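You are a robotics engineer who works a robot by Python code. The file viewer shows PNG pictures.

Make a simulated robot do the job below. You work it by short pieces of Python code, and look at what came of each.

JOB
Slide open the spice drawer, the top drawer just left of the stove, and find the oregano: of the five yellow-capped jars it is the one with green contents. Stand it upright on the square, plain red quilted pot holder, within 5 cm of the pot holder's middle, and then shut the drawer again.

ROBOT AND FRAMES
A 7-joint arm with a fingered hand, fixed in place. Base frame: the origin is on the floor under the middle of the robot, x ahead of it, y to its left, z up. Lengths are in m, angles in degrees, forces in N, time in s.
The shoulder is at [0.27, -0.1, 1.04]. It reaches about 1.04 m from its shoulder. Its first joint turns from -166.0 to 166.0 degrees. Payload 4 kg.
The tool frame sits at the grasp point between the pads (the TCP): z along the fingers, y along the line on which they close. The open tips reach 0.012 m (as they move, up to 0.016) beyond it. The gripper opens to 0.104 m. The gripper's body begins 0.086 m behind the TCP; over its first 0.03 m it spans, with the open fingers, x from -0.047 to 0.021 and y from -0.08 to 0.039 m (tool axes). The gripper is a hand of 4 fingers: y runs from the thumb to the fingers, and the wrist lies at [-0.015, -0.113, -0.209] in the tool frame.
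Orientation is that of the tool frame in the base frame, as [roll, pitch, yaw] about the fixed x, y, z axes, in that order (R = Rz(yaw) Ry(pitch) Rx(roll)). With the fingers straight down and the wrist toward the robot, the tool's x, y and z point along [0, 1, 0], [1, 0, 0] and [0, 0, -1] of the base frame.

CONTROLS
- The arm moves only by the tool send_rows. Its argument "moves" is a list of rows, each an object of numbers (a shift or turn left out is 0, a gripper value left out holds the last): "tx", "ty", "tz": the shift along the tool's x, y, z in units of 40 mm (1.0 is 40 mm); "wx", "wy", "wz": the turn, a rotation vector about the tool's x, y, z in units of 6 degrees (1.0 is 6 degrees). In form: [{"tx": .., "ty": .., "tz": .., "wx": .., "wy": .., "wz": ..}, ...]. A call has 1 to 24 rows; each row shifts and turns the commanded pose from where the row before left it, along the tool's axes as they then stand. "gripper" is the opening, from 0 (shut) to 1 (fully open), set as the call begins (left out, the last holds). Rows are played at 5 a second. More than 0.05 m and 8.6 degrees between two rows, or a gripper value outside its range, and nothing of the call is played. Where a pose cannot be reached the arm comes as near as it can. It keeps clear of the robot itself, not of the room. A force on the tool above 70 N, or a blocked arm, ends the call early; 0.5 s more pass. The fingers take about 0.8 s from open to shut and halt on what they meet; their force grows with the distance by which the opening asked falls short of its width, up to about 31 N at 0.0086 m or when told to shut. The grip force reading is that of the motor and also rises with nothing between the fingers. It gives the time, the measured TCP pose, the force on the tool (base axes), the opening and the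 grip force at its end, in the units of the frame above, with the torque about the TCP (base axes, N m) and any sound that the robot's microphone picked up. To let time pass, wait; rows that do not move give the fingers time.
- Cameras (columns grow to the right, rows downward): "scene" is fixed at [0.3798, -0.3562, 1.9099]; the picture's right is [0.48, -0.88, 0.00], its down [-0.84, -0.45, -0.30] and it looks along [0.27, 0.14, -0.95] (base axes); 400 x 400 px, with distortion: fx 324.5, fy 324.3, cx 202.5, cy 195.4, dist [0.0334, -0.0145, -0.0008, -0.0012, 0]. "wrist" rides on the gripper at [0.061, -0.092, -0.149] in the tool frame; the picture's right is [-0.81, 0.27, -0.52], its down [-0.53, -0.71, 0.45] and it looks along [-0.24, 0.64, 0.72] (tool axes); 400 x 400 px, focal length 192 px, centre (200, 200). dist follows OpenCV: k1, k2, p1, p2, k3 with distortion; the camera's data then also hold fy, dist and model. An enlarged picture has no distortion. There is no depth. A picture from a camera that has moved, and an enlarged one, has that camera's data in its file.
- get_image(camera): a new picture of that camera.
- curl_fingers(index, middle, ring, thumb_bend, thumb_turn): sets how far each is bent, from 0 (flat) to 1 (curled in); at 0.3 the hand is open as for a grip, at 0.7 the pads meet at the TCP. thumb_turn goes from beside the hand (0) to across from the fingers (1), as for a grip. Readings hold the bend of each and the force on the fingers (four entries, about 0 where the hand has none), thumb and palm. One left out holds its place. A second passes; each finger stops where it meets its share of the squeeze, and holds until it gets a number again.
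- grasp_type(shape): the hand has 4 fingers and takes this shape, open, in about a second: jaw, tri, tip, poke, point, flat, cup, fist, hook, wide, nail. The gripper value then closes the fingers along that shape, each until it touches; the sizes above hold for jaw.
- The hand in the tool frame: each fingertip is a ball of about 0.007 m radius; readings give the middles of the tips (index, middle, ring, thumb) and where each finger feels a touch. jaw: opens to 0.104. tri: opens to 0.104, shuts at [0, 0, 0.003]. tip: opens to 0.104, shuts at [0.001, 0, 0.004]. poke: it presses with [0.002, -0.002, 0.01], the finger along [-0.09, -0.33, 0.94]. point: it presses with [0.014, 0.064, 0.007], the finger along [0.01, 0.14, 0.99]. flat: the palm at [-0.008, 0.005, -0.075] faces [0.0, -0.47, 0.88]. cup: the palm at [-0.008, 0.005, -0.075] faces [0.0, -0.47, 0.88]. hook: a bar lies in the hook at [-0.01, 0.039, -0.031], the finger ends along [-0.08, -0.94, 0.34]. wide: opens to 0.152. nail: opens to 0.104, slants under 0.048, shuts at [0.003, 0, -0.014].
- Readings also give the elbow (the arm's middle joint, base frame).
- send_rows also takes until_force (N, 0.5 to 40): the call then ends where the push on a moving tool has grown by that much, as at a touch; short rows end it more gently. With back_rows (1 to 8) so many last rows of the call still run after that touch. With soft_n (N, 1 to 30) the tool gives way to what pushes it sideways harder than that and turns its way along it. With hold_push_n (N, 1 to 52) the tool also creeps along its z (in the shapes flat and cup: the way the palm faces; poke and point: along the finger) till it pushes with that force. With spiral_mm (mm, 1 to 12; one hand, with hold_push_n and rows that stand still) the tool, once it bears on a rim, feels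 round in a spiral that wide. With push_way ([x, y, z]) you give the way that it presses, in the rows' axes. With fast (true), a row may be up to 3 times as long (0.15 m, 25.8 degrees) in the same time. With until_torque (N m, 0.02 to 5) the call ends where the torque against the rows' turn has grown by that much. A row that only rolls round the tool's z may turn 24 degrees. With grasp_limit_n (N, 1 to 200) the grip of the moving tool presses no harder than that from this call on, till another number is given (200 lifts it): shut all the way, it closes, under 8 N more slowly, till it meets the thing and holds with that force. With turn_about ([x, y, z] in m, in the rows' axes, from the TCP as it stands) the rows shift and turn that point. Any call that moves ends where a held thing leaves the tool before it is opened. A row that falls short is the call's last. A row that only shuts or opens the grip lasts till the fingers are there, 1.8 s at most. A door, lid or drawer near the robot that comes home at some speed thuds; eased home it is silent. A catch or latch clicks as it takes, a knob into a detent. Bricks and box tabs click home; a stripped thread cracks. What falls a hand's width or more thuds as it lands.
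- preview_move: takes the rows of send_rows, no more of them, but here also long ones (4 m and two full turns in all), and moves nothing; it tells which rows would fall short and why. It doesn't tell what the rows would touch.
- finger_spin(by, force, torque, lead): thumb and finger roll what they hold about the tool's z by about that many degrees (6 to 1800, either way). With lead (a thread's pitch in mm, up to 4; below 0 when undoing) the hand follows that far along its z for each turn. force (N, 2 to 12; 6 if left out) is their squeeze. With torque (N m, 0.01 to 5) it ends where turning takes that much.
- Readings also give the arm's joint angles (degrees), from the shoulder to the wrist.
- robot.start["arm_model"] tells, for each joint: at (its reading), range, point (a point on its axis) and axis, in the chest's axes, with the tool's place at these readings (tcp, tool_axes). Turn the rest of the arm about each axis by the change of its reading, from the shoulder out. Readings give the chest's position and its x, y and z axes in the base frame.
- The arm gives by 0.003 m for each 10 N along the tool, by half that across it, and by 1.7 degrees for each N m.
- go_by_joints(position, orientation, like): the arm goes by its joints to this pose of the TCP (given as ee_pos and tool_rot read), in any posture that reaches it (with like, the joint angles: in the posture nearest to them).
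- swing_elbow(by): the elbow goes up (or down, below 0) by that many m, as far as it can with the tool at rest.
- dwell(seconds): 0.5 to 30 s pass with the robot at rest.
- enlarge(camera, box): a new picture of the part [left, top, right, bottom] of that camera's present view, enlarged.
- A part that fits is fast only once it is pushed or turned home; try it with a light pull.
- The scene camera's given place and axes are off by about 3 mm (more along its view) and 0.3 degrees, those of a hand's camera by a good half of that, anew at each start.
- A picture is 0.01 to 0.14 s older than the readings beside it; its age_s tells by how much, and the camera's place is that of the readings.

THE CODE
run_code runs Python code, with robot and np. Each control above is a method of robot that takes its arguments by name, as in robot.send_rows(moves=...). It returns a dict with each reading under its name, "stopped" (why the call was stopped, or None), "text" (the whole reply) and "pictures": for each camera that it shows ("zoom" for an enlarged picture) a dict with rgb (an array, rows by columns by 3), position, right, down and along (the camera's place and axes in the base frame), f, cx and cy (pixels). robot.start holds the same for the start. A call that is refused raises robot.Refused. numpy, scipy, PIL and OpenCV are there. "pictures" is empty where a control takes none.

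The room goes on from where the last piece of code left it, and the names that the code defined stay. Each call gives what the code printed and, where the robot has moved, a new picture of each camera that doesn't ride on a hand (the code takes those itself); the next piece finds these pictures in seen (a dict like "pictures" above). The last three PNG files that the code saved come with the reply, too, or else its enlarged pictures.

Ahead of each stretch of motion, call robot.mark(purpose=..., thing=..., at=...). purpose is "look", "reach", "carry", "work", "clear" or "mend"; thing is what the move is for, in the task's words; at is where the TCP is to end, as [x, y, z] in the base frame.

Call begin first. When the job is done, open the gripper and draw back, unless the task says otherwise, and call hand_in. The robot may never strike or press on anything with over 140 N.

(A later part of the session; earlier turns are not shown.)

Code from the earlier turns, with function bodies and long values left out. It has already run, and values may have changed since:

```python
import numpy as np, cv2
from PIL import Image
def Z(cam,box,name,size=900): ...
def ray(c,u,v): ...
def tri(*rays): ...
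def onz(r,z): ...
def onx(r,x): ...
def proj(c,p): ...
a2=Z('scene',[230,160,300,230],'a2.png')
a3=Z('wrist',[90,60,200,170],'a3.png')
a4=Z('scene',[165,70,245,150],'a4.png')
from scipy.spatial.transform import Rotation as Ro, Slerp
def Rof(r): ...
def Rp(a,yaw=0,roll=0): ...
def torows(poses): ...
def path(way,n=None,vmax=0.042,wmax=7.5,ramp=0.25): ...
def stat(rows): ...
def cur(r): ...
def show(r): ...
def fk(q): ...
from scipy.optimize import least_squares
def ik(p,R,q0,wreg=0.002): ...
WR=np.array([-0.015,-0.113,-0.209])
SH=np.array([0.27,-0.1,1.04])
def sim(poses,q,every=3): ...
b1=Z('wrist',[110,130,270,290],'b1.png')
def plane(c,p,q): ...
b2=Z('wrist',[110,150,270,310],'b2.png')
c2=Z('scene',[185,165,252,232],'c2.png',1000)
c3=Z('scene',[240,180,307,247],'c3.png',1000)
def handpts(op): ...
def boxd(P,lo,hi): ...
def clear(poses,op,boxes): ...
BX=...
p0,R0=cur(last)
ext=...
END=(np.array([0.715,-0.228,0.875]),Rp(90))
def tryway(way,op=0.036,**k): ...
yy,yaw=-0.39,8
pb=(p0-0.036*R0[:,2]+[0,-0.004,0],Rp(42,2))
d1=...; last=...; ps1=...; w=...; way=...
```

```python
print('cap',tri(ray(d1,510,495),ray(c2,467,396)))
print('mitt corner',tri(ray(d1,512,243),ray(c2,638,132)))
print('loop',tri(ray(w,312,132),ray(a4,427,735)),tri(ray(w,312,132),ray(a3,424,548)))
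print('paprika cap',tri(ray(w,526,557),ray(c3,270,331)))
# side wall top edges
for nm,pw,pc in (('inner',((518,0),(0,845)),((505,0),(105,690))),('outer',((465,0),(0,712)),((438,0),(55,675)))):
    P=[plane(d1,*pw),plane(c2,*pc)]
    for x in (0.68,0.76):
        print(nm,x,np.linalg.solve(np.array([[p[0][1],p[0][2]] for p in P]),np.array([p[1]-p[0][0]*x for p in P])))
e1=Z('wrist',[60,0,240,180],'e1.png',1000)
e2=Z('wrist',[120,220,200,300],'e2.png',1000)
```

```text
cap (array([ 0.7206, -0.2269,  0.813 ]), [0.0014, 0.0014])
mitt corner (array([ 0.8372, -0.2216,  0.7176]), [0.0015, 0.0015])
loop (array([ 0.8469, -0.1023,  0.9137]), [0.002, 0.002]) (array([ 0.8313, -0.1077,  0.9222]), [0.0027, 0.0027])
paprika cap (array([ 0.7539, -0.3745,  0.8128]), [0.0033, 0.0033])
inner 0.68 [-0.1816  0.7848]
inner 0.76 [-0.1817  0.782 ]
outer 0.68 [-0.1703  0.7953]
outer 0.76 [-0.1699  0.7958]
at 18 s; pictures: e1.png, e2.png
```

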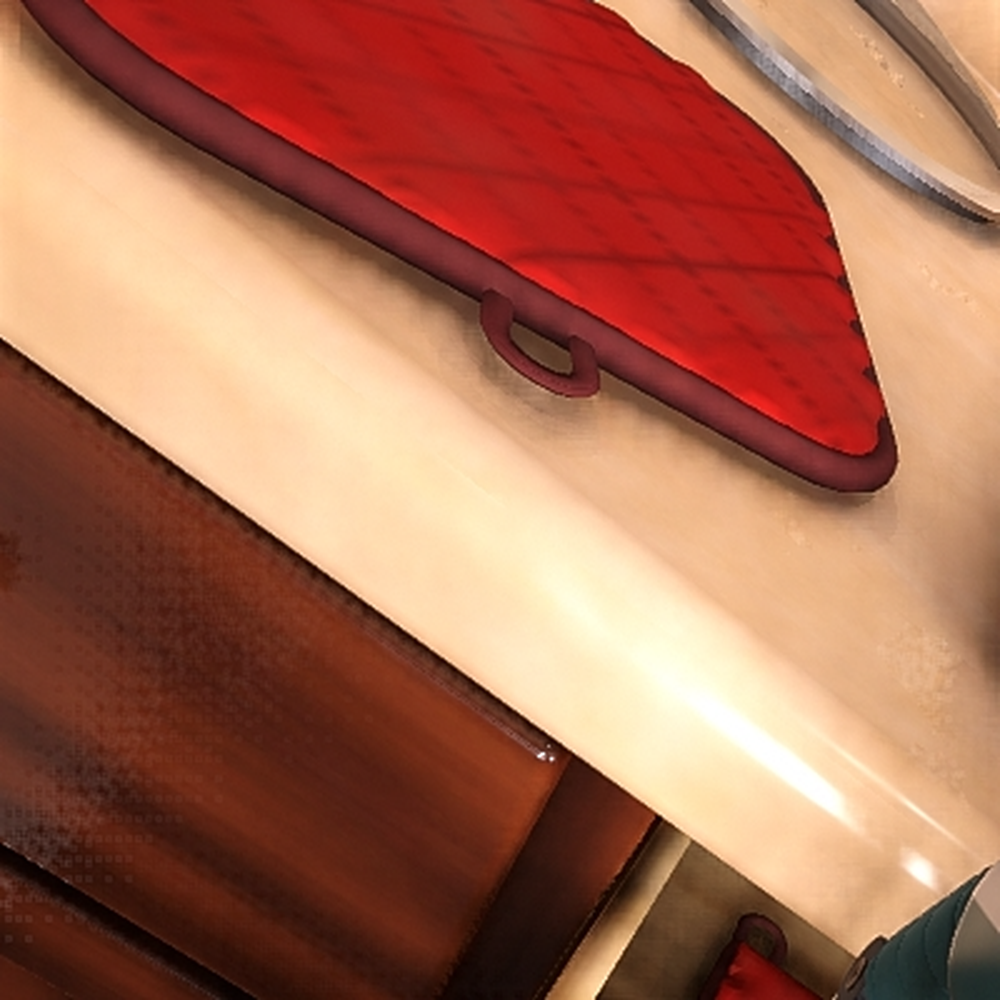

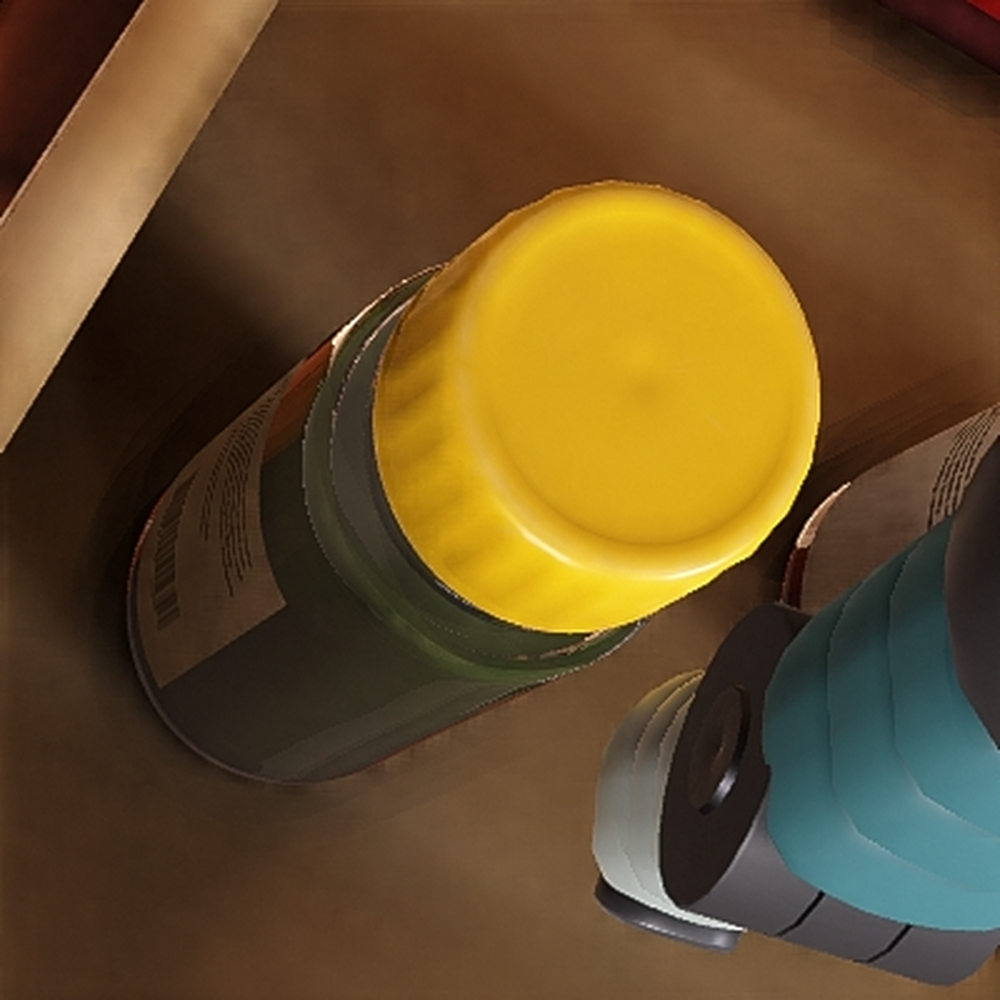

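```python
o,d=ray(b1,140,477); o2,d2=ray(b2,203,274)
pf=onx((o2,d2),0.829); print('foot wrist',onx((o,d),0.829),pf,'scene',onz(ray(a2,254,257),pf[2]))
OFF=np.array([-0.0045,0.002,0])
def rs(c,u,v):
    o,d=ray(c,u,v); return o+OFF,d
cap=tri(ray(e2,643,378),rs(c2,467,396)); print('cap',cap)
print('mitt',tri(ray(d1,512,243),rs(c2,638,132)))
print('loop',tri(ray(e1,535,372),rs(a4,427,735)))
print('quilt',tri(ray(e1,678,262),rs(a4,541,526)))
def circ_fit(c,pts,z):
    P=np.array([onz(ray(c,*p),z)[:2] for p in pts]); s=least_squares(lambda x:np.linalg.norm(P-x[:2],axis=1)-x[2],np.r_[P.mean(0),0.02]); return s.x
for z in (0.80,0.807,0.814): print('cap top',z,circ_fit(e2,[(610,181),(700,200),(790,290),(820,400),(790,510),(680,585),(520,520),(458,350)],z))
for z in (0.785,0.79,0.795,0.80): print('cap low',z,circ_fit(e2,[(385,350),(373,420),(395,520),(470,600),(560,632)],z))
for z in (0.70,0.71,0.72,0.73): print('bottom',z,circ_fit(e2,[(136,545),(127,620),(150,700),(215,762),(290,783),(340,776)],z))
for z in (0.77,0.78,0.79): print('shoulder',z,circ_fit(e2,[(345,335),(305,430),(320,540),(400,630),(520,680),(600,655)],z))
```

```text
foot wrist [ 0.829  -0.3066  0.7731] [ 0.829  -0.3063  0.7708] scene [ 0.835  -0.3097  0.7708]
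cap (array([ 0.7148, -0.2254,  0.8207]), [0.0004, 0.0004])
mitt (array([ 0.8293, -0.2203,  0.7279]), [0.0007, 0.0007])
loop (array([ 0.8419, -0.1027,  0.9156]), [0.0001, 0.0001])
quilt (array([ 0.9191, -0.1009,  0.9207]), [0.0001, 0.0001])
cap top 0.8 [ 0.7243 -0.2315  0.0201]
cap top 0.807 [ 0.721  -0.2295  0.0195]
cap top 0.814 [ 0.7178 -0.2275  0.0189]
cap low 0.785 [ 0.7223 -0.23    0.0209]
cap low 0.79 [ 0.7202 -0.2287  0.0205]
cap low 0.795 [ 0.7181 -0.2274  0.0201]
cap low 0.8 [ 0.716  -0.2261  0.0196]
bottom 0.7 [ 0.7213 -0.2295  0.0228]
bottom 0.71 [ 0.7182 -0.2276  0.0221]
bottom 0.72 [ 0.7151 -0.2257  0.0214]
bottom 0.73 [ 0.712  -0.2238  0.0207]
shoulder 0.77 [ 0.7229 -0.23    0.0232]
shoulder 0.78 [ 0.7189 -0.2276  0.0223]
shoulder 0.79 [ 0.7149 -0.2251  0.0214]
at 18 s; pictures: none, as the robot has not moved
```

```python
GJ=np.array([0.716,-0.2245,0.778])
robot.mark(purpose='reach',thing='oregano jar',at=GJ.tolist())
rows=torows(path([cur(last),(np.array([0.716,-0.2245,0.835]),Rp(90)),(GJ,Rp(90))],n=7,ramp=0.3)); print(stat(rows))
last=robot.send_rows(moves=rows); show(last); print(last['fingertips'])
f1=Z('wrist',[110,150,270,310],'f1.png',1000)
print('pred cap centre',proj(f1,[0.716,-0.226,0.818]))
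f2=Z('scene',[185,150,265,230],'f2.png',900)
```

```text
(7, np.float64(0.0198816), np.float64(0.20230389615625305))
{'stopped': None, 'time': 19.8, 'ee_pos': [0.7152, -0.2229, 0.7772], 'tool_rot': [-180.0, -0.1, 89.9], 'wrist_force': [-0.3, 0.0, 0.9], 'torque': [-0.02, -0.03, 0.02], 'width': 0.0744, 'grasp_force': 0.1, 'finger forces': [0.1, 0.0, 0.1, 0.0, 0.1, 0.0], 'joint angles': [-126.2, -42.6, -144.3, 138.4, 9.0, -28.5, -41.9], 'elbow': [0.4731, -0.339, 1.3316]}
[[0.0055, 0.0428, 0.004], [-0.011, 0.0429, 0.004], [-0.0266, 0.0436, 0.0003], [0.0007, -0.0443, 0.0031]]
pred cap centre (np.float64(726.9935200888501), np.float64(451.39530834921766))
at 20 s; pictures: scene, f1.png, f2.png
```

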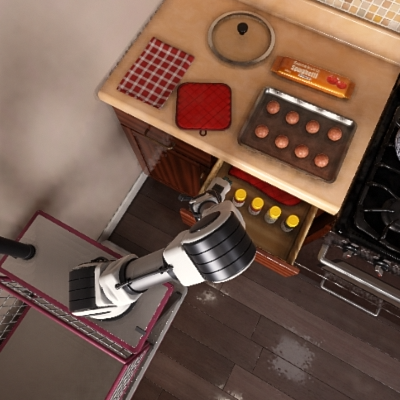

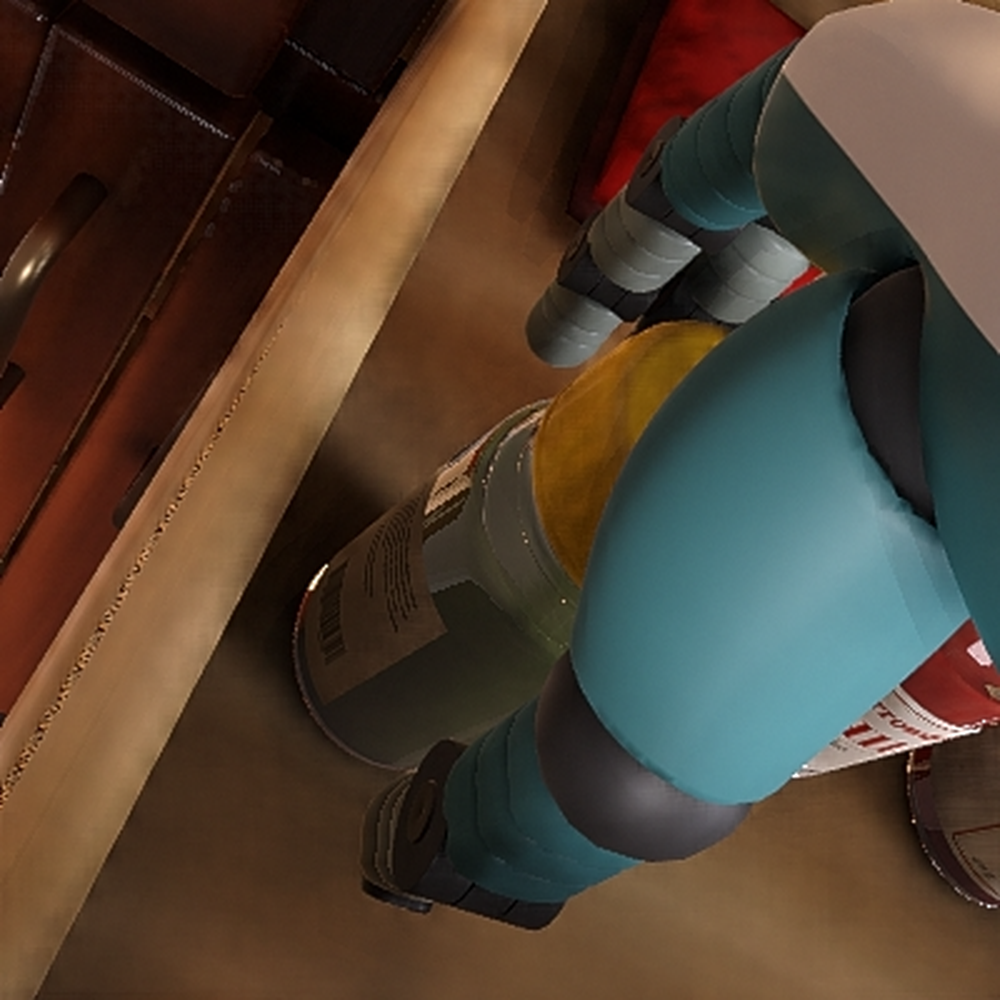

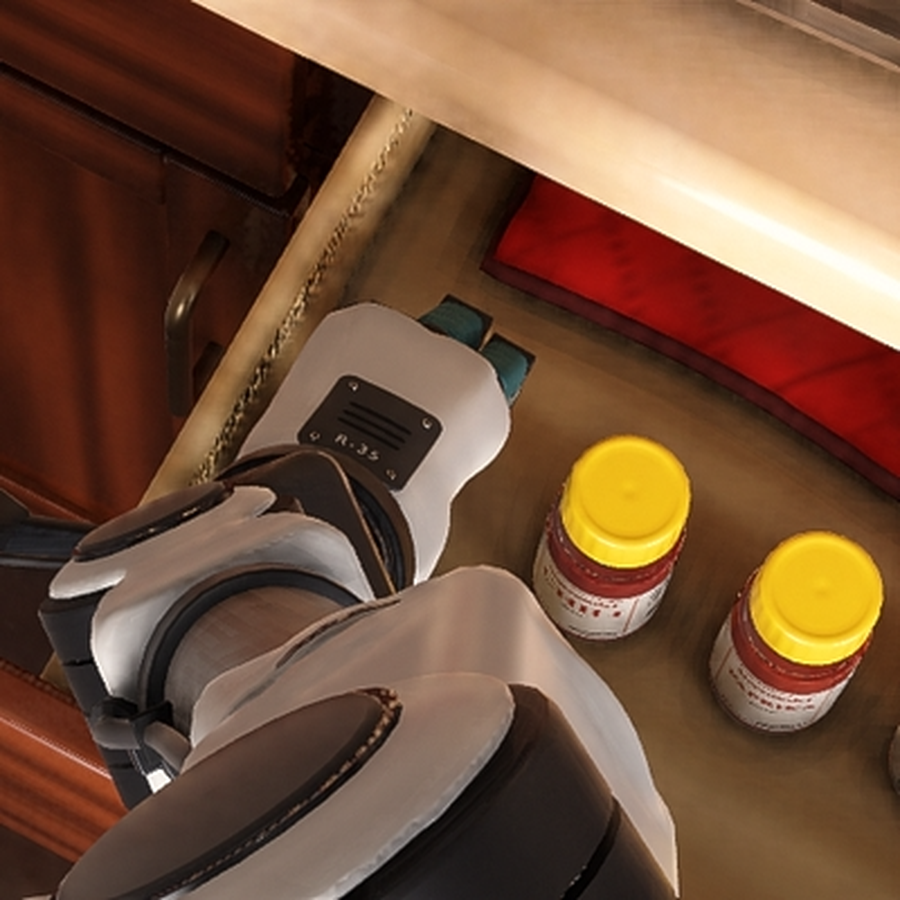

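```python
for z in (0.71,0.717,0.724): print('bottom',z,circ_fit(f1,[(306,585),(293,635),(300,690),(335,742),(395,768)],z))
for z in (0.792,0.799,0.806): print('cap low',z,circ_fit(f1,[(548,410),(534,450),(535,500),(555,550),(582,585)],z))
print('label corner',tri(ray(f1,445,631),ray(e2,286,603)))
print('label corner low',tri(ray(f1,329,706),ray(e2,161,687)))
def overlay(c,src,ctr,zs,name):
    im=np.array(Image.open(src).convert('RGB')).copy()
    for z,r in zs:
        P=np.array([proj(c,[ctr[0]+r*np.cos(t),ctr[1]+r*np.sin(t),z]) for t in np.linspace(0,2*np.pi,60)]).astype(np.int32)
        cv2.polylines(im,[P],True,(0,255,255),1)
    Image.fromarray(im).save(name)
overlay(f1,'f1.png',(0.716,-0.226),[(0.717,0.0215),(0.7995,0.0197),(0.818,0.0187)],'f1o.png')
```

```text
bottom 0.71 [ 0.7204 -0.2292  0.0226]
bottom 0.717 [ 0.7173 -0.227   0.0219]
bottom 0.724 [ 0.7142 -0.2249  0.0211]
cap low 0.792 [ 0.7224 -0.2296  0.0192]
cap low 0.799 [ 0.7173 -0.2261  0.0182]
cap low 0.806 [ 0.7122 -0.2226  0.0172]
label corner (array([ 0.696 , -0.2135,  0.7763]), [0.0, 0.0])
label corner low (array([ 0.6936, -0.2126,  0.7378]), [0.0002, 0.0002])
at 20 s; pictures: f1o.png
```

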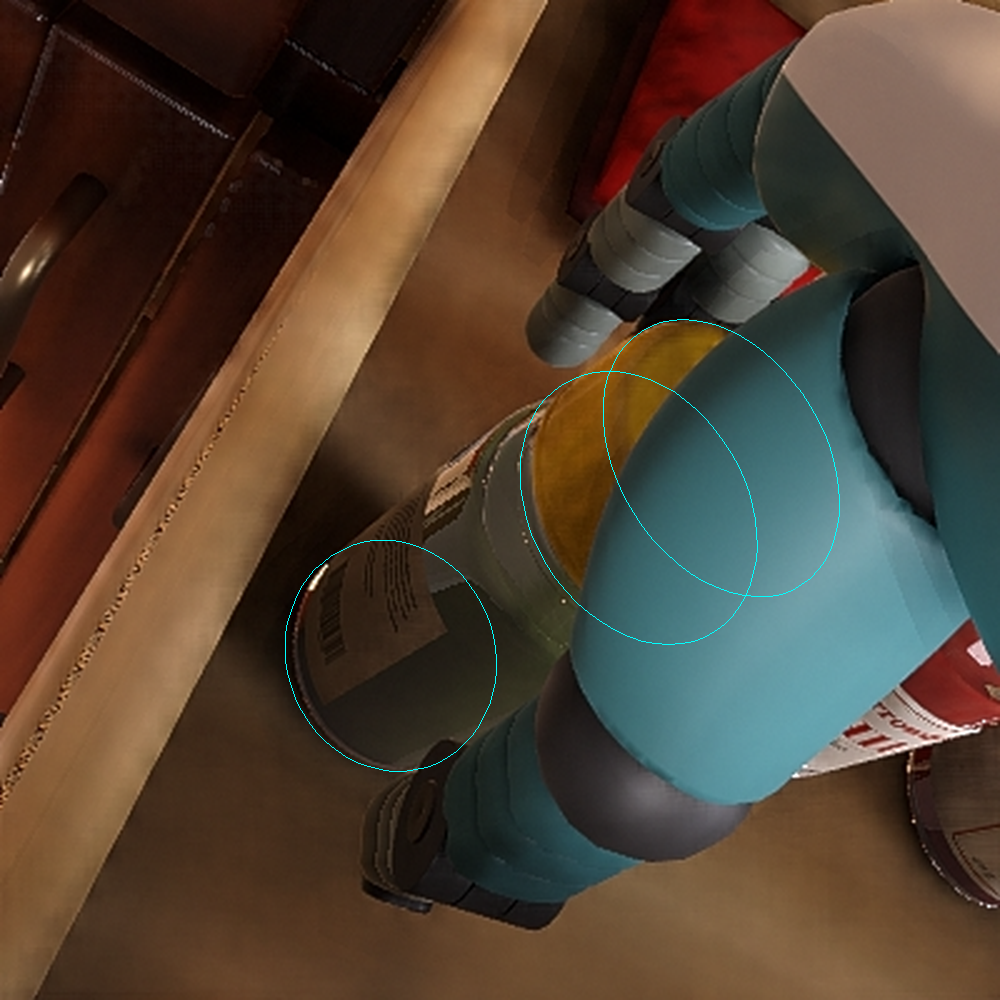

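```python
last=robot.send_rows(moves=[{'tx':0}],gripper=0.32,grasp_limit_n=18); print(last['text'])
f3=Z('wrist',[110,150,270,310],'f3.png',1000)
overlay(f3,'f3.png',(0.716,-0.226),[(0.717,0.0215),(0.7995,0.0197),(0.818,0.0187)],'f3.png')
```

```text
time: 21.3
ee_pos: [0.7152, -0.223, 0.7772]
tool_rot: [-180.0, -0.1, 89.9]
wrist_force: [-0.2, 0.2, -0.7]
mean force: [0.0, 0.19, 0.04]
torque: [0.02, -0.03, 0.0]
width: 0.035
grasp_force: 6.9
shape: jaw
bend: [0.58, 0.57, 0.63, 0.55, 1.0]
finger forces: [4.8, 4.6, 0.1, 0.1, 8.6, 0.0]
fingertips: [[0.0059, 0.0232, 0.0038], [-0.0107, 0.0233, 0.0039], [-0.0269, 0.0165, -0.0001], [-0.0001, -0.0272, 0.0029]]
touch: [[0.0044, 0.0191, 0.0042], [-0.0089, 0.0207, 0.0045], -, [0.002, -0.0218, 0.0023]]
joint angles: [-126.2, -42.6, -144.3, 138.5, 8.9, -28.5, -41.8]
elbow: [0.4736, -0.3357, 1.3304]
joints allow a turn about the tool's z of: [340.0, -230.0]
chest position: [0.2713, -0.0027, 1.0392]
chest axes: [[1.0, 0.0, -0.0017], [0.0, 1.0, 0.0015], [0.0017, -0.0015, 1.0]]
at 21 s; pictures: scene, f3.png
```

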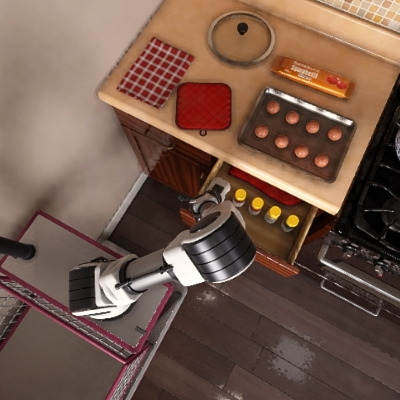

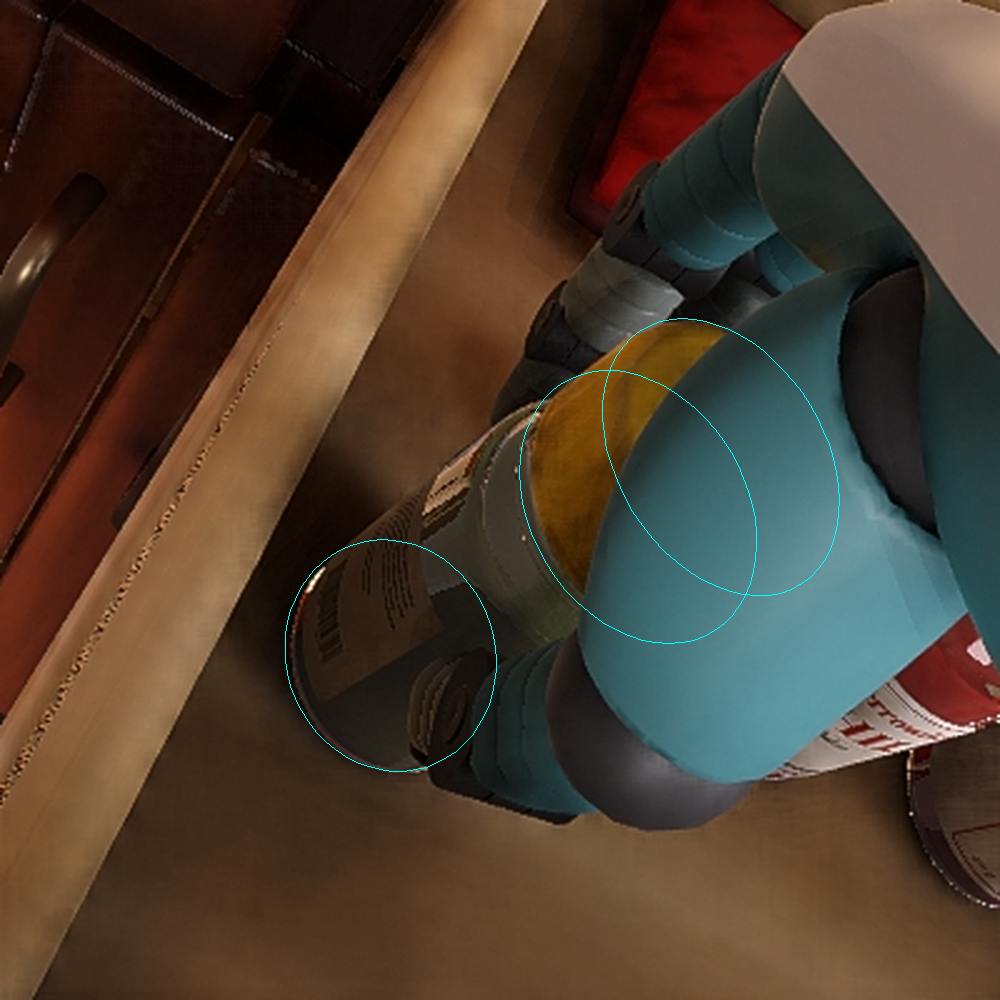

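```python
HM=onz(rs(a4,437,406),0.921); print('holder',HM)
p0,R0=cur(last)
T=np.array([HM[0]+0.001,HM[1]+0.002,0.998])
way=[(p0,R0),(p0+[0,0,0.11],Rp(90)),(np.array([0.735,-0.21,0.99]),Rp(90)),(np.array([0.80,-0.16,1.035]),Rp(90)),(np.array([0.90,-0.083,1.035]),Rp(90)),(T,Rp(90))]
ps=path(way,n=21,ramp=0.25); rows=torows(ps); print(stat(rows))
for p,R in ps: print(p.round(3),end=' ')
pv=robot.preview_move(moves=rows); print(pv['text'])
if 'would fall short' not in pv:
    robot.mark(purpose='carry',thing='oregano jar',at=[T[0],T[1],0.981])
    last=robot.send_rows(moves=rows); print(last['text'])
    w=robot.get_image(camera='wrist')['pictures']['wrist']; Image.fromarray(w['rgb']).resize((800,800),Image.LANCZOS).save('w1.png'); w['s']=2
    g1=Z('wrist',[110,150,270,310],'g1.png',1000)
    pc,_=cur(last); overlay(g1,'g1.png',pc[:2]+[0.0008,-0.003],[(pc[2]-0.0602,0.0215),(pc[2]+0.0223,0.0197),(pc[2]+0.0408,0.0187)],'g1.png')
    g2=Z('scene',[150,60,330,240],'g2.png',900)
```

```text
holder [ 0.941  -0.0526  0.921 ]
(21, np.float64(0.03502490506139881), np.float64(0.04081420341008752))
[ 0.715 -0.223  0.777] [ 0.715 -0.223  0.78 ] [ 0.715 -0.223  0.789] [ 0.715 -0.223  0.805] [ 0.715 -0.223  0.826] [ 0.715 -0.223  0.853] [ 0.715 -0.223  0.884] [ 0.717 -0.222  0.918] [ 0.723 -0.218  0.951] [ 0.731 -0.213  0.981] [ 0.743 -0.204  1.002] [ 0.765 -0.187  1.022] [ 0.791 -0.167  1.034] [ 0.815 -0.148  1.035] [ 0.841 -0.128  1.035] [ 0.867 -0.108  1.035] [ 0.892 -0.089  1.035] [ 0.911 -0.074  1.031] [ 0.925 -0.064  1.019] [ 0.935 -0.056  1.008] [ 0.94  -0.052  1.   ] [ 0.942 -0.051  0.998] every row is in reach
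fingertips at the last pose, as now bent (base frame): [[0.967, -0.045, 0.993], [0.968, -0.062, 0.993], [0.961, -0.078, 0.997], [0.917, -0.051, 0.994]]
time: 26.0
ee_pos: [0.9439, -0.0509, 0.9978]
tool_rot: [-180.0, -0.1, 89.9]
wrist_force: [-1.4, -0.5, -1.8]
torque: [0.02, 0.04, 0.02]
width: 0.0325
grasp_force: 2.5
shape: jaw
bend: [0.58, 0.57, 0.64, 0.55, 1.0]
finger forces: [2.0, 2.8, 0.0, 0.0, 4.2, 0.1]
fingertips: [[0.0063, 0.0224, 0.0046], [-0.0109, 0.0228, 0.0045], [-0.0269, 0.0157, 0.0003], [-0.0005, -0.0294, 0.002]]
touch: [[0.0037, 0.0162, 0.0048], [-0.0091, 0.0182, 0.0048], -, [0.0013, -0.0241, 0.0024]]
joint angles: [-152.4, -34.1, -136.0, 98.4, -60.7, 28.6, 51.5]
elbow: [0.5155, -0.198, 1.3743]
joints allow a turn about the tool's z of: [20.0, -140.0]
chest position: [0.2715, -0.0021, 1.0391]
chest axes: [[1.0, 0.0, -0.0019], [0.0, 1.0, 0.001], [0.0019, -0.001, 1.0]]
at 26 s; pictures: scene, w1.png, g1.png, g2.png
```

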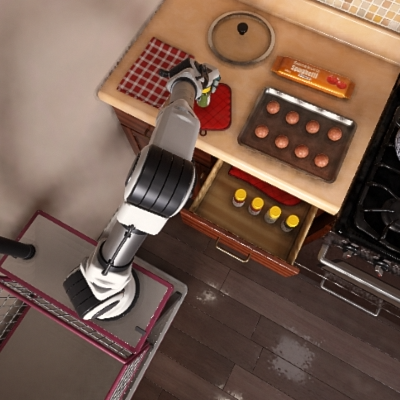

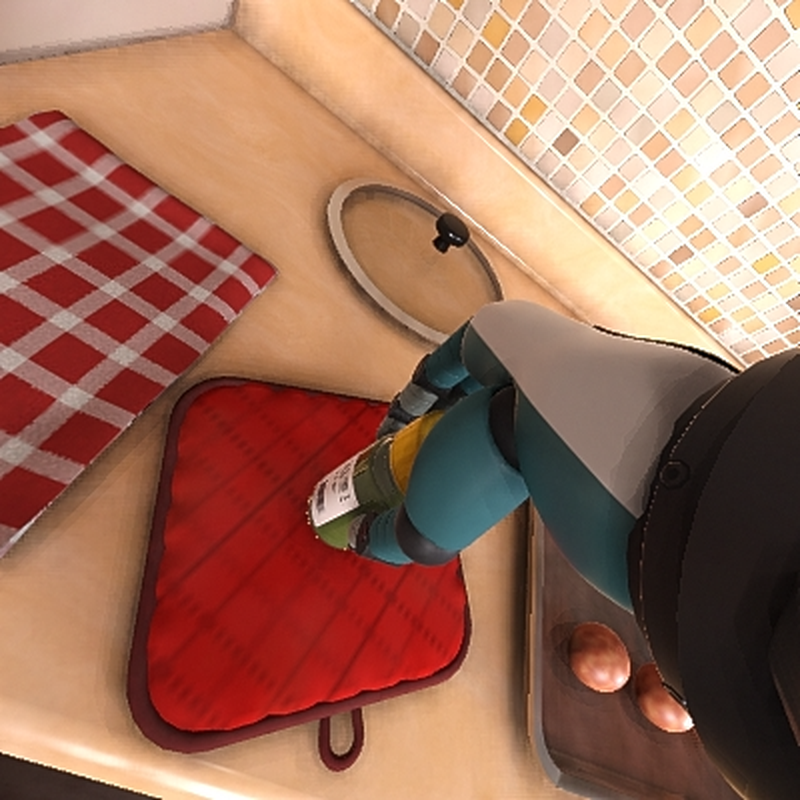

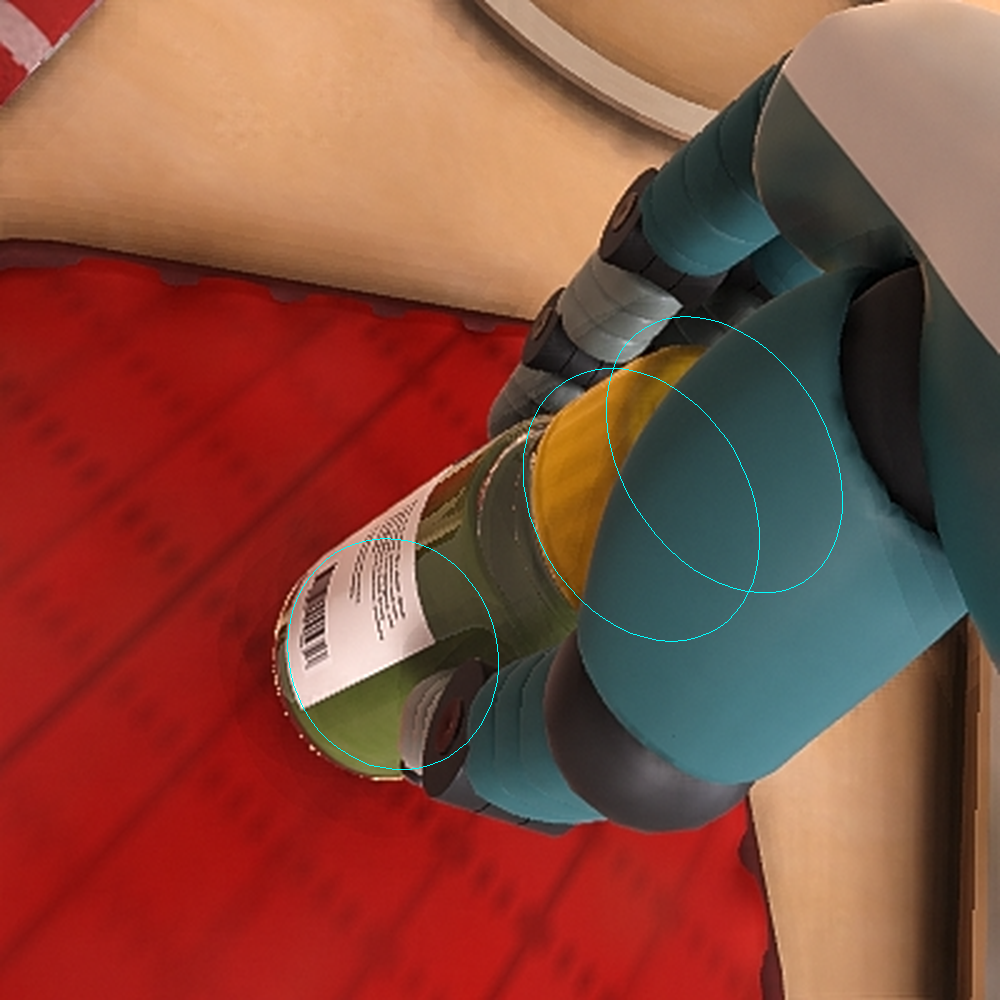

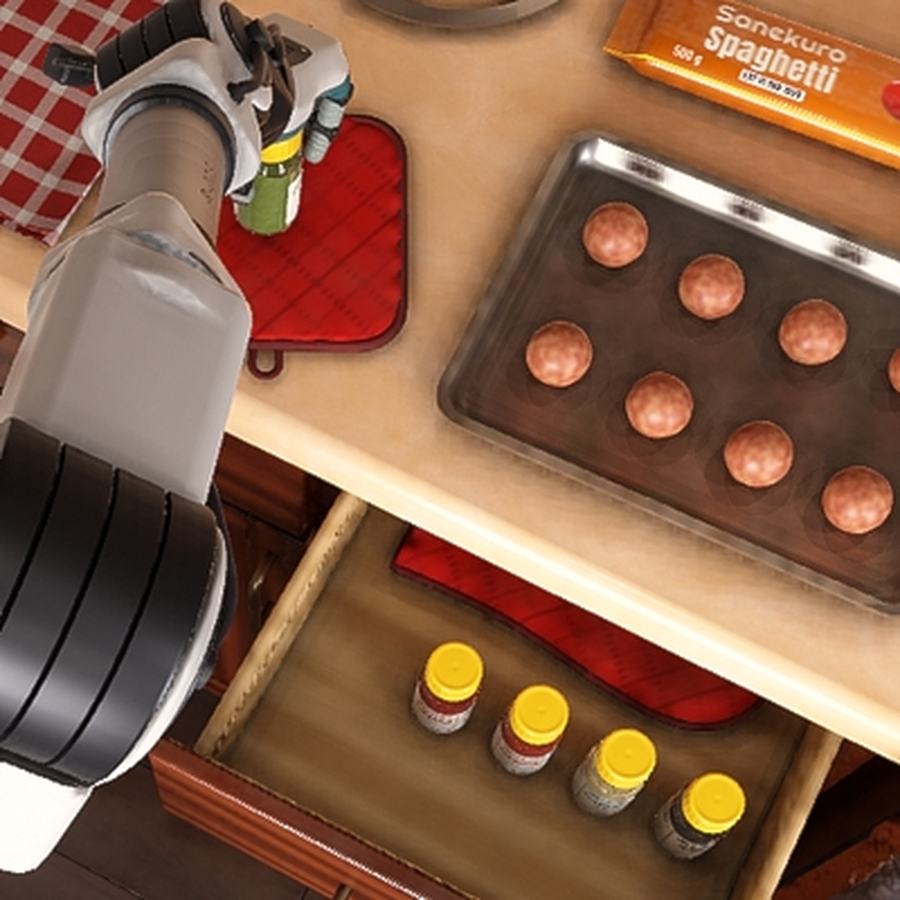

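```python
def cfix(c,pts,z,r):
    P=np.array([onz(ray(c,*p),z)[:2] for p in pts]); s=least_squares(lambda x:np.linalg.norm(P-x[:2],axis=1)-r,pc[:2]); return s.x,np.abs(s.fun).max().round(4)
for dz in (0,-0.003):
    print(dz,'bottom',cfix(g1,[(290,595),(274,650),(280,700),(310,748),(370,777)],pc[2]-0.0602+dz,0.0218))
    print(dz,'caplow',cfix(g1,[(551,420),(533,465),(533,510),(550,565),(577,602)],pc[2]+0.0223+dz,0.0195))
print('label',onz(ray(g1,434,641),pc[2]-0.001),onz(ray(g1,302,708),pc[2]-0.0394))
print('before',onz(ray(f1,445,631),0.7763),onz(ray(f1,329,706),0.7378))
print('quilt',tri(ray(g1,536,927),rs(a4,541,526)))
print('loop',tri(ray(w,336,765),rs(a4,427,735)))
g3=Z('scene',[172,62,239,129],'g3.png',1000)
```

```text
0 bottom (array([ 0.9423, -0.0525]), np.float64(0.0003))
0 caplow (array([ 0.943 , -0.0556]), np.float64(0.0002))
-0.003 bottom (array([ 0.9433, -0.0531]), np.float64(0.0003))
-0.003 caplow (array([ 0.9449, -0.0567]), np.float64(0.0001))
label [ 0.9221 -0.0402  0.9968] [ 0.9194 -0.0365  0.9584]
before [ 0.696  -0.2135  0.7763] [ 0.6934 -0.2128  0.7378]
quilt (array([ 0.9147, -0.1026,  0.9279]), [0.0004, 0.0004])
loop (array([ 0.8393, -0.103 ,  0.9189]), [0.0012, 0.0012])
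at 26 s; pictures: g3.png
```

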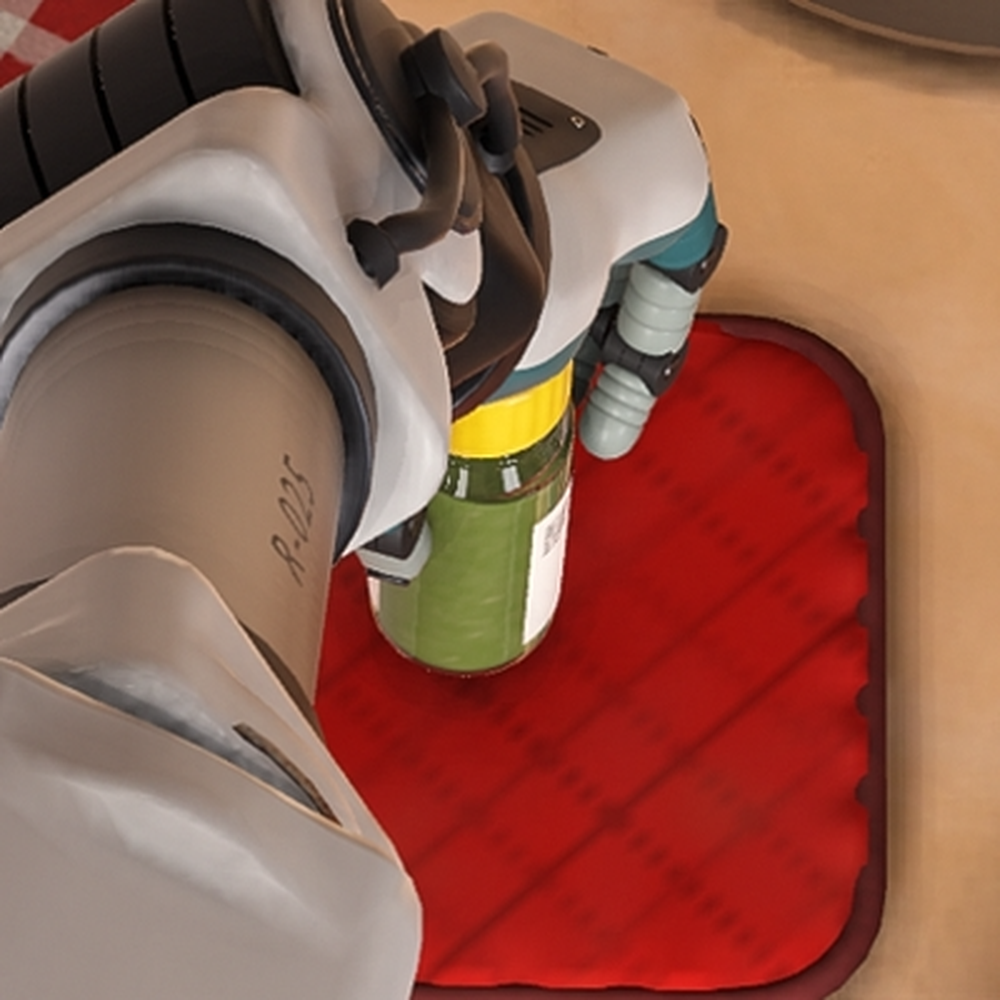

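```python
robot.mark(purpose='carry',thing='oregano jar',at=[0.942,-0.052,0.983])
rows=torows(path([cur(last),(np.array([0.942,-0.052,0.976]),Rp(90))],n=7,ramp=0))
last=robot.send_rows(moves=rows,until_force=2.5); print(last['text'])
g1=Z('wrist',[110,150,270,310],'g1.png',1000)
g3=Z('scene',[172,62,239,129],'g3.png',1000)
```

```text
time: 27.7
ee_pos: [0.9433, -0.0519, 0.9831]
tool_rot: [-180.0, -0.1, 89.8]
wrist_force: [-0.5, 0.6, -1.3]
torque: [0.0, -0.03, 0.0]
width: 0.0321
grasp_force: 2.4
shape: jaw
bend: [0.58, 0.57, 0.64, 0.55, 1.0]
finger forces: [1.8, 1.9, 0.1, 0.1, 3.4, 0.0]
fingertips: [[0.0063, 0.0224, 0.0046], [-0.0109, 0.0228, 0.0045], [-0.0269, 0.0157, 0.0003], [0.0004, -0.0299, 0.0041]]
touch: [[0.0029, 0.0171, 0.0037], [-0.0087, 0.0179, 0.0043], -, [0.0006, -0.0241, 0.0045]]
joint angles: [-148.1, -37.9, -129.1, 99.4, -70.1, 31.7, 57.9]
elbow: [0.5258, -0.2213, 1.3585]
joints allow a turn about the tool's z of: [100.0, -140.0]
chest position: [0.2715, -0.0022, 1.0391]
chest axes: [[1.0, -0.0001, -0.0019], [0.0001, 1.0, 0.0011], [0.0019, -0.0011, 1.0]]
stopped in row 6: the force on the tool changed by as much as was asked; the commanded pose now lies on the row's line, as far along as the tool got
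at 28 s; pictures: scene, g1.png, g3.png
```

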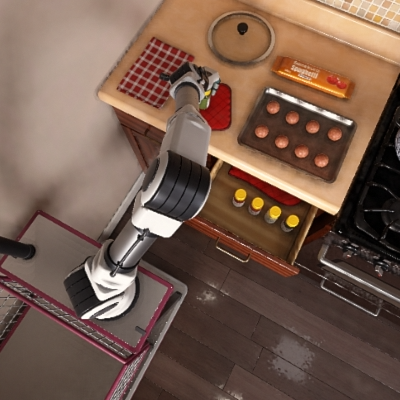

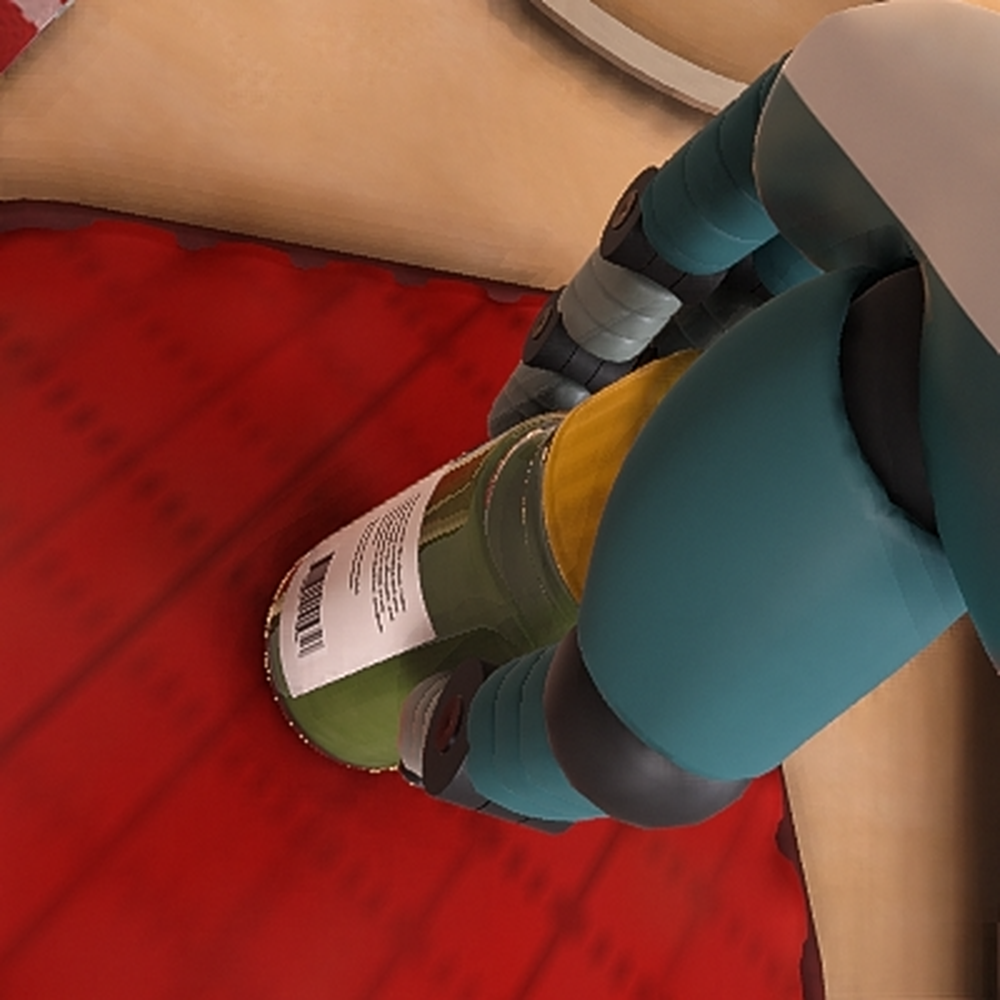

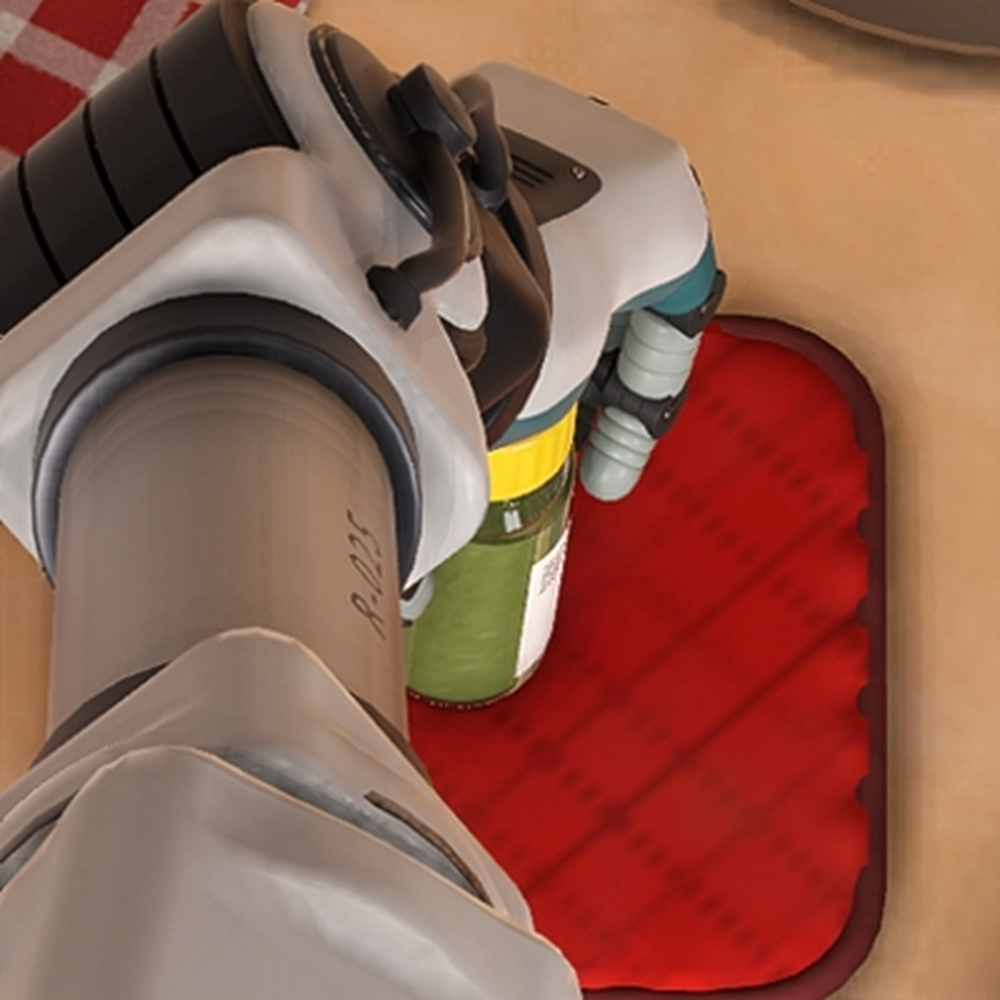

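```python
pc,_=cur(last)
for dz in (0,0.002):
    print(dz,'bottom',cfix(g1,[(283,578),(264,635),(272,690),(305,742),(370,771)],pc[2]-0.0602+dz,0.0218))
    print(dz,'caplow',cfix(g1,[(566,415),(546,455),(543,500),(555,550),(578,598)],pc[2]+0.0223+dz,0.0195))
print('label',onz(ray(g1,435,637),pc[2]-0.001),onz(ray(g1,292,697),pc[2]-0.0394))
print('quilt',tri(ray(g1,568,912),rs(a4,541,526)))
gprev=w
print('quilt wrist-wrist',tri(ray(g1,568,912),ray(e1,678,262)))
```

```text
0 bottom (array([ 0.9415, -0.0498]), np.float64(0.0002))
0 caplow (array([ 0.9422, -0.0573]), np.float64(0.0003))
0.002 bottom (array([ 0.9408, -0.0494]), np.float64(0.0001))
0.002 caplow (array([ 0.9409, -0.0565]), np.float64(0.0002))
label [ 0.9213 -0.0401  0.9821] [ 0.9187 -0.0341  0.9437]
quilt (array([ 0.915 , -0.1019,  0.9258]), [0.0012, 0.0012])
quilt wrist-wrist (array([ 0.9145, -0.1026,  0.9226]), [0.0005, 0.0005])
at 28 s; pictures: none, as the robot has not moved
```

```python
last=robot.dwell(seconds=0.6); print(last['text'])
g4=Z('wrist',[140,220,207,287],'g4.png',1000)
```

```text
time: 28.3
ee_pos: [0.9427, -0.0525, 0.9846]
tool_rot: [-180.0, -0.1, 89.8]
wrist_force: [0.0, -0.6, -1.9]
mean force: [0.0, -0.26, -1.54]
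torque: [0.02, 0.03, 0.0]
width: 0.0332
grasp_force: 1.2
shape: jaw
bend: [0.58, 0.57, 0.64, 0.55, 1.0]
finger forces: [1.3, 1.7, 0.0, 0.1, 2.7, 0.1]
fingertips: [[0.0063, 0.0224, 0.0046], [-0.0109, 0.0228, 0.0045], [-0.0269, 0.0157, 0.0003], [-0.0001, -0.0297, 0.0027]]
touch: [[0.0034, 0.0179, 0.0047], [-0.0095, 0.018, 0.0037], -, [0.0002, -0.0241, 0.0028]]
joint angles: [-148.0, -37.8, -129.0, 99.4, -70.1, 31.6, 57.9]
elbow: [0.5258, -0.2213, 1.3585]
chest position: [0.2715, -0.0022, 1.0391]
chest axes: [[1.0, 0.0, -0.0019], [0.0, 1.0, 0.0011], [0.0019, -0.0011, 1.0]]
at 28 s; pictures: scene, g4.png
```

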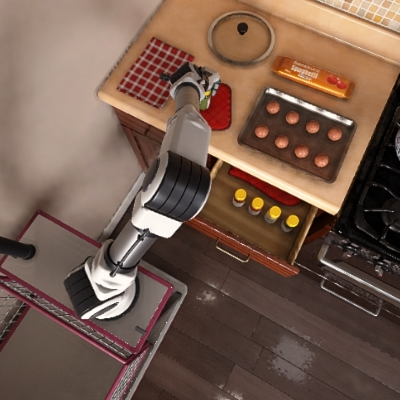

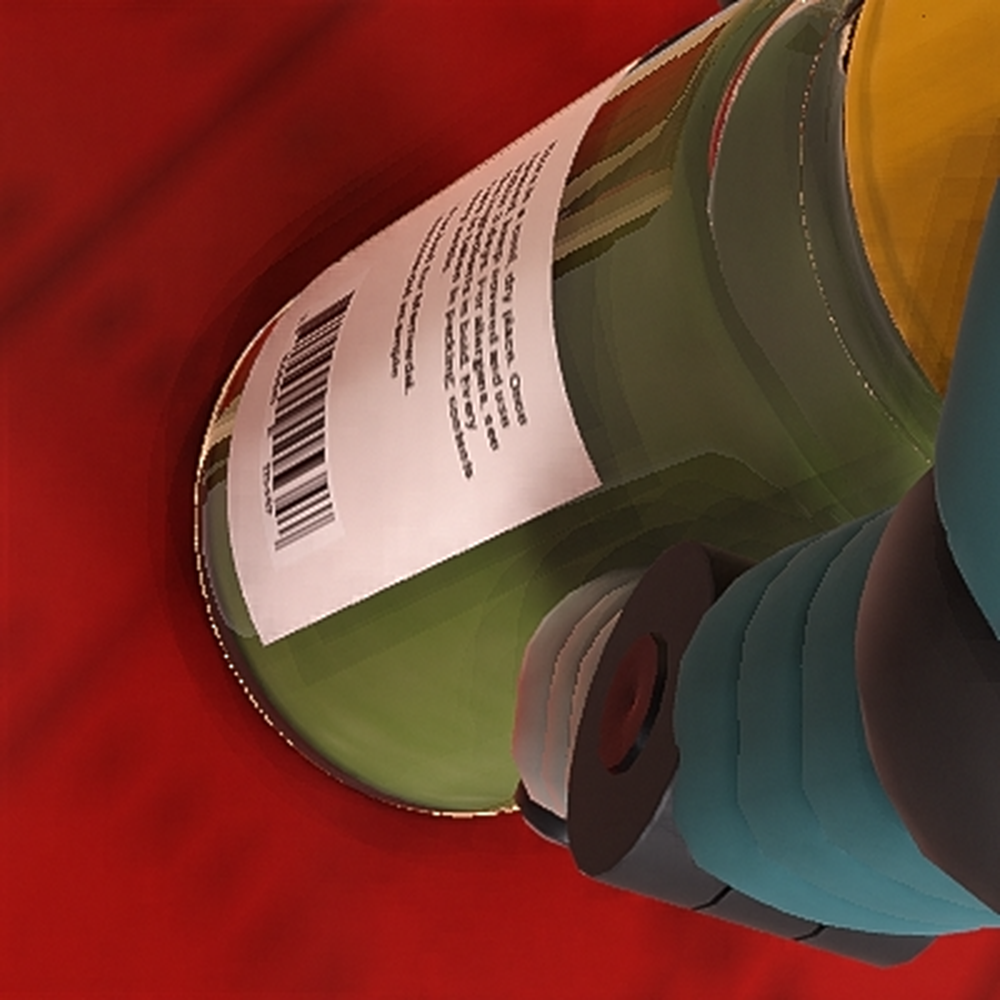

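```python
p0,R0=cur(last)
R1=Ro.from_euler('x',-4,degrees=True).as_matrix()@R0
rows=torows(path([(p0,R0),(p0+[0,0.003,-0.0038],R1)],n=3,ramp=0))+[{'tx':0},{'tx':0}]
last=robot.send_rows(moves=rows); print(last['text'])
g1=Z('wrist',[110,150,270,310],'g1.png',1000)
g3=Z('scene',[172,62,239,129],'g3.png',1000)
```

```text
time: 29.8
ee_pos: [0.9429, -0.048, 0.9825]
tool_rot: [-179.7, 3.9, 90.1]
wrist_force: [-0.8, 0.1, 1.7]
mean force: [0.34, 0.85, 1.27]
torque: [-0.01, 0.02, -0.02]
width: 0.0332
grasp_force: 2.5
shape: jaw
bend: [0.59, 0.58, 0.64, 0.54, 1.0]
finger forces: [2.2, 2.5, 0.0, 0.0, 4.3, 0.0]
fingertips: [[0.0063, 0.0224, 0.0046], [-0.012, 0.0231, 0.0043], [-0.0269, 0.0157, 0.0003], [0.0001, -0.0293, 0.0031]]
touch: [[0.0035, 0.0173, 0.0041], [-0.0094, 0.018, 0.0038], -, [-0.0001, -0.0233, 0.003]]
joint angles: [-148.3, -39.6, -126.1, 99.0, -75.9, 37.4, 60.6]
elbow: [0.532, -0.2228, 1.3519]
joints allow a turn about the tool's z of: [90.0, -140.0]
chest position: [0.2714, -0.0021, 1.0391]
chest axes: [[1.0, 0.0, -0.0018], [0.0, 1.0, 0.0009], [0.0018, -0.0009, 1.0]]
at 30 s; pictures: scene, g1.png, g3.png
```

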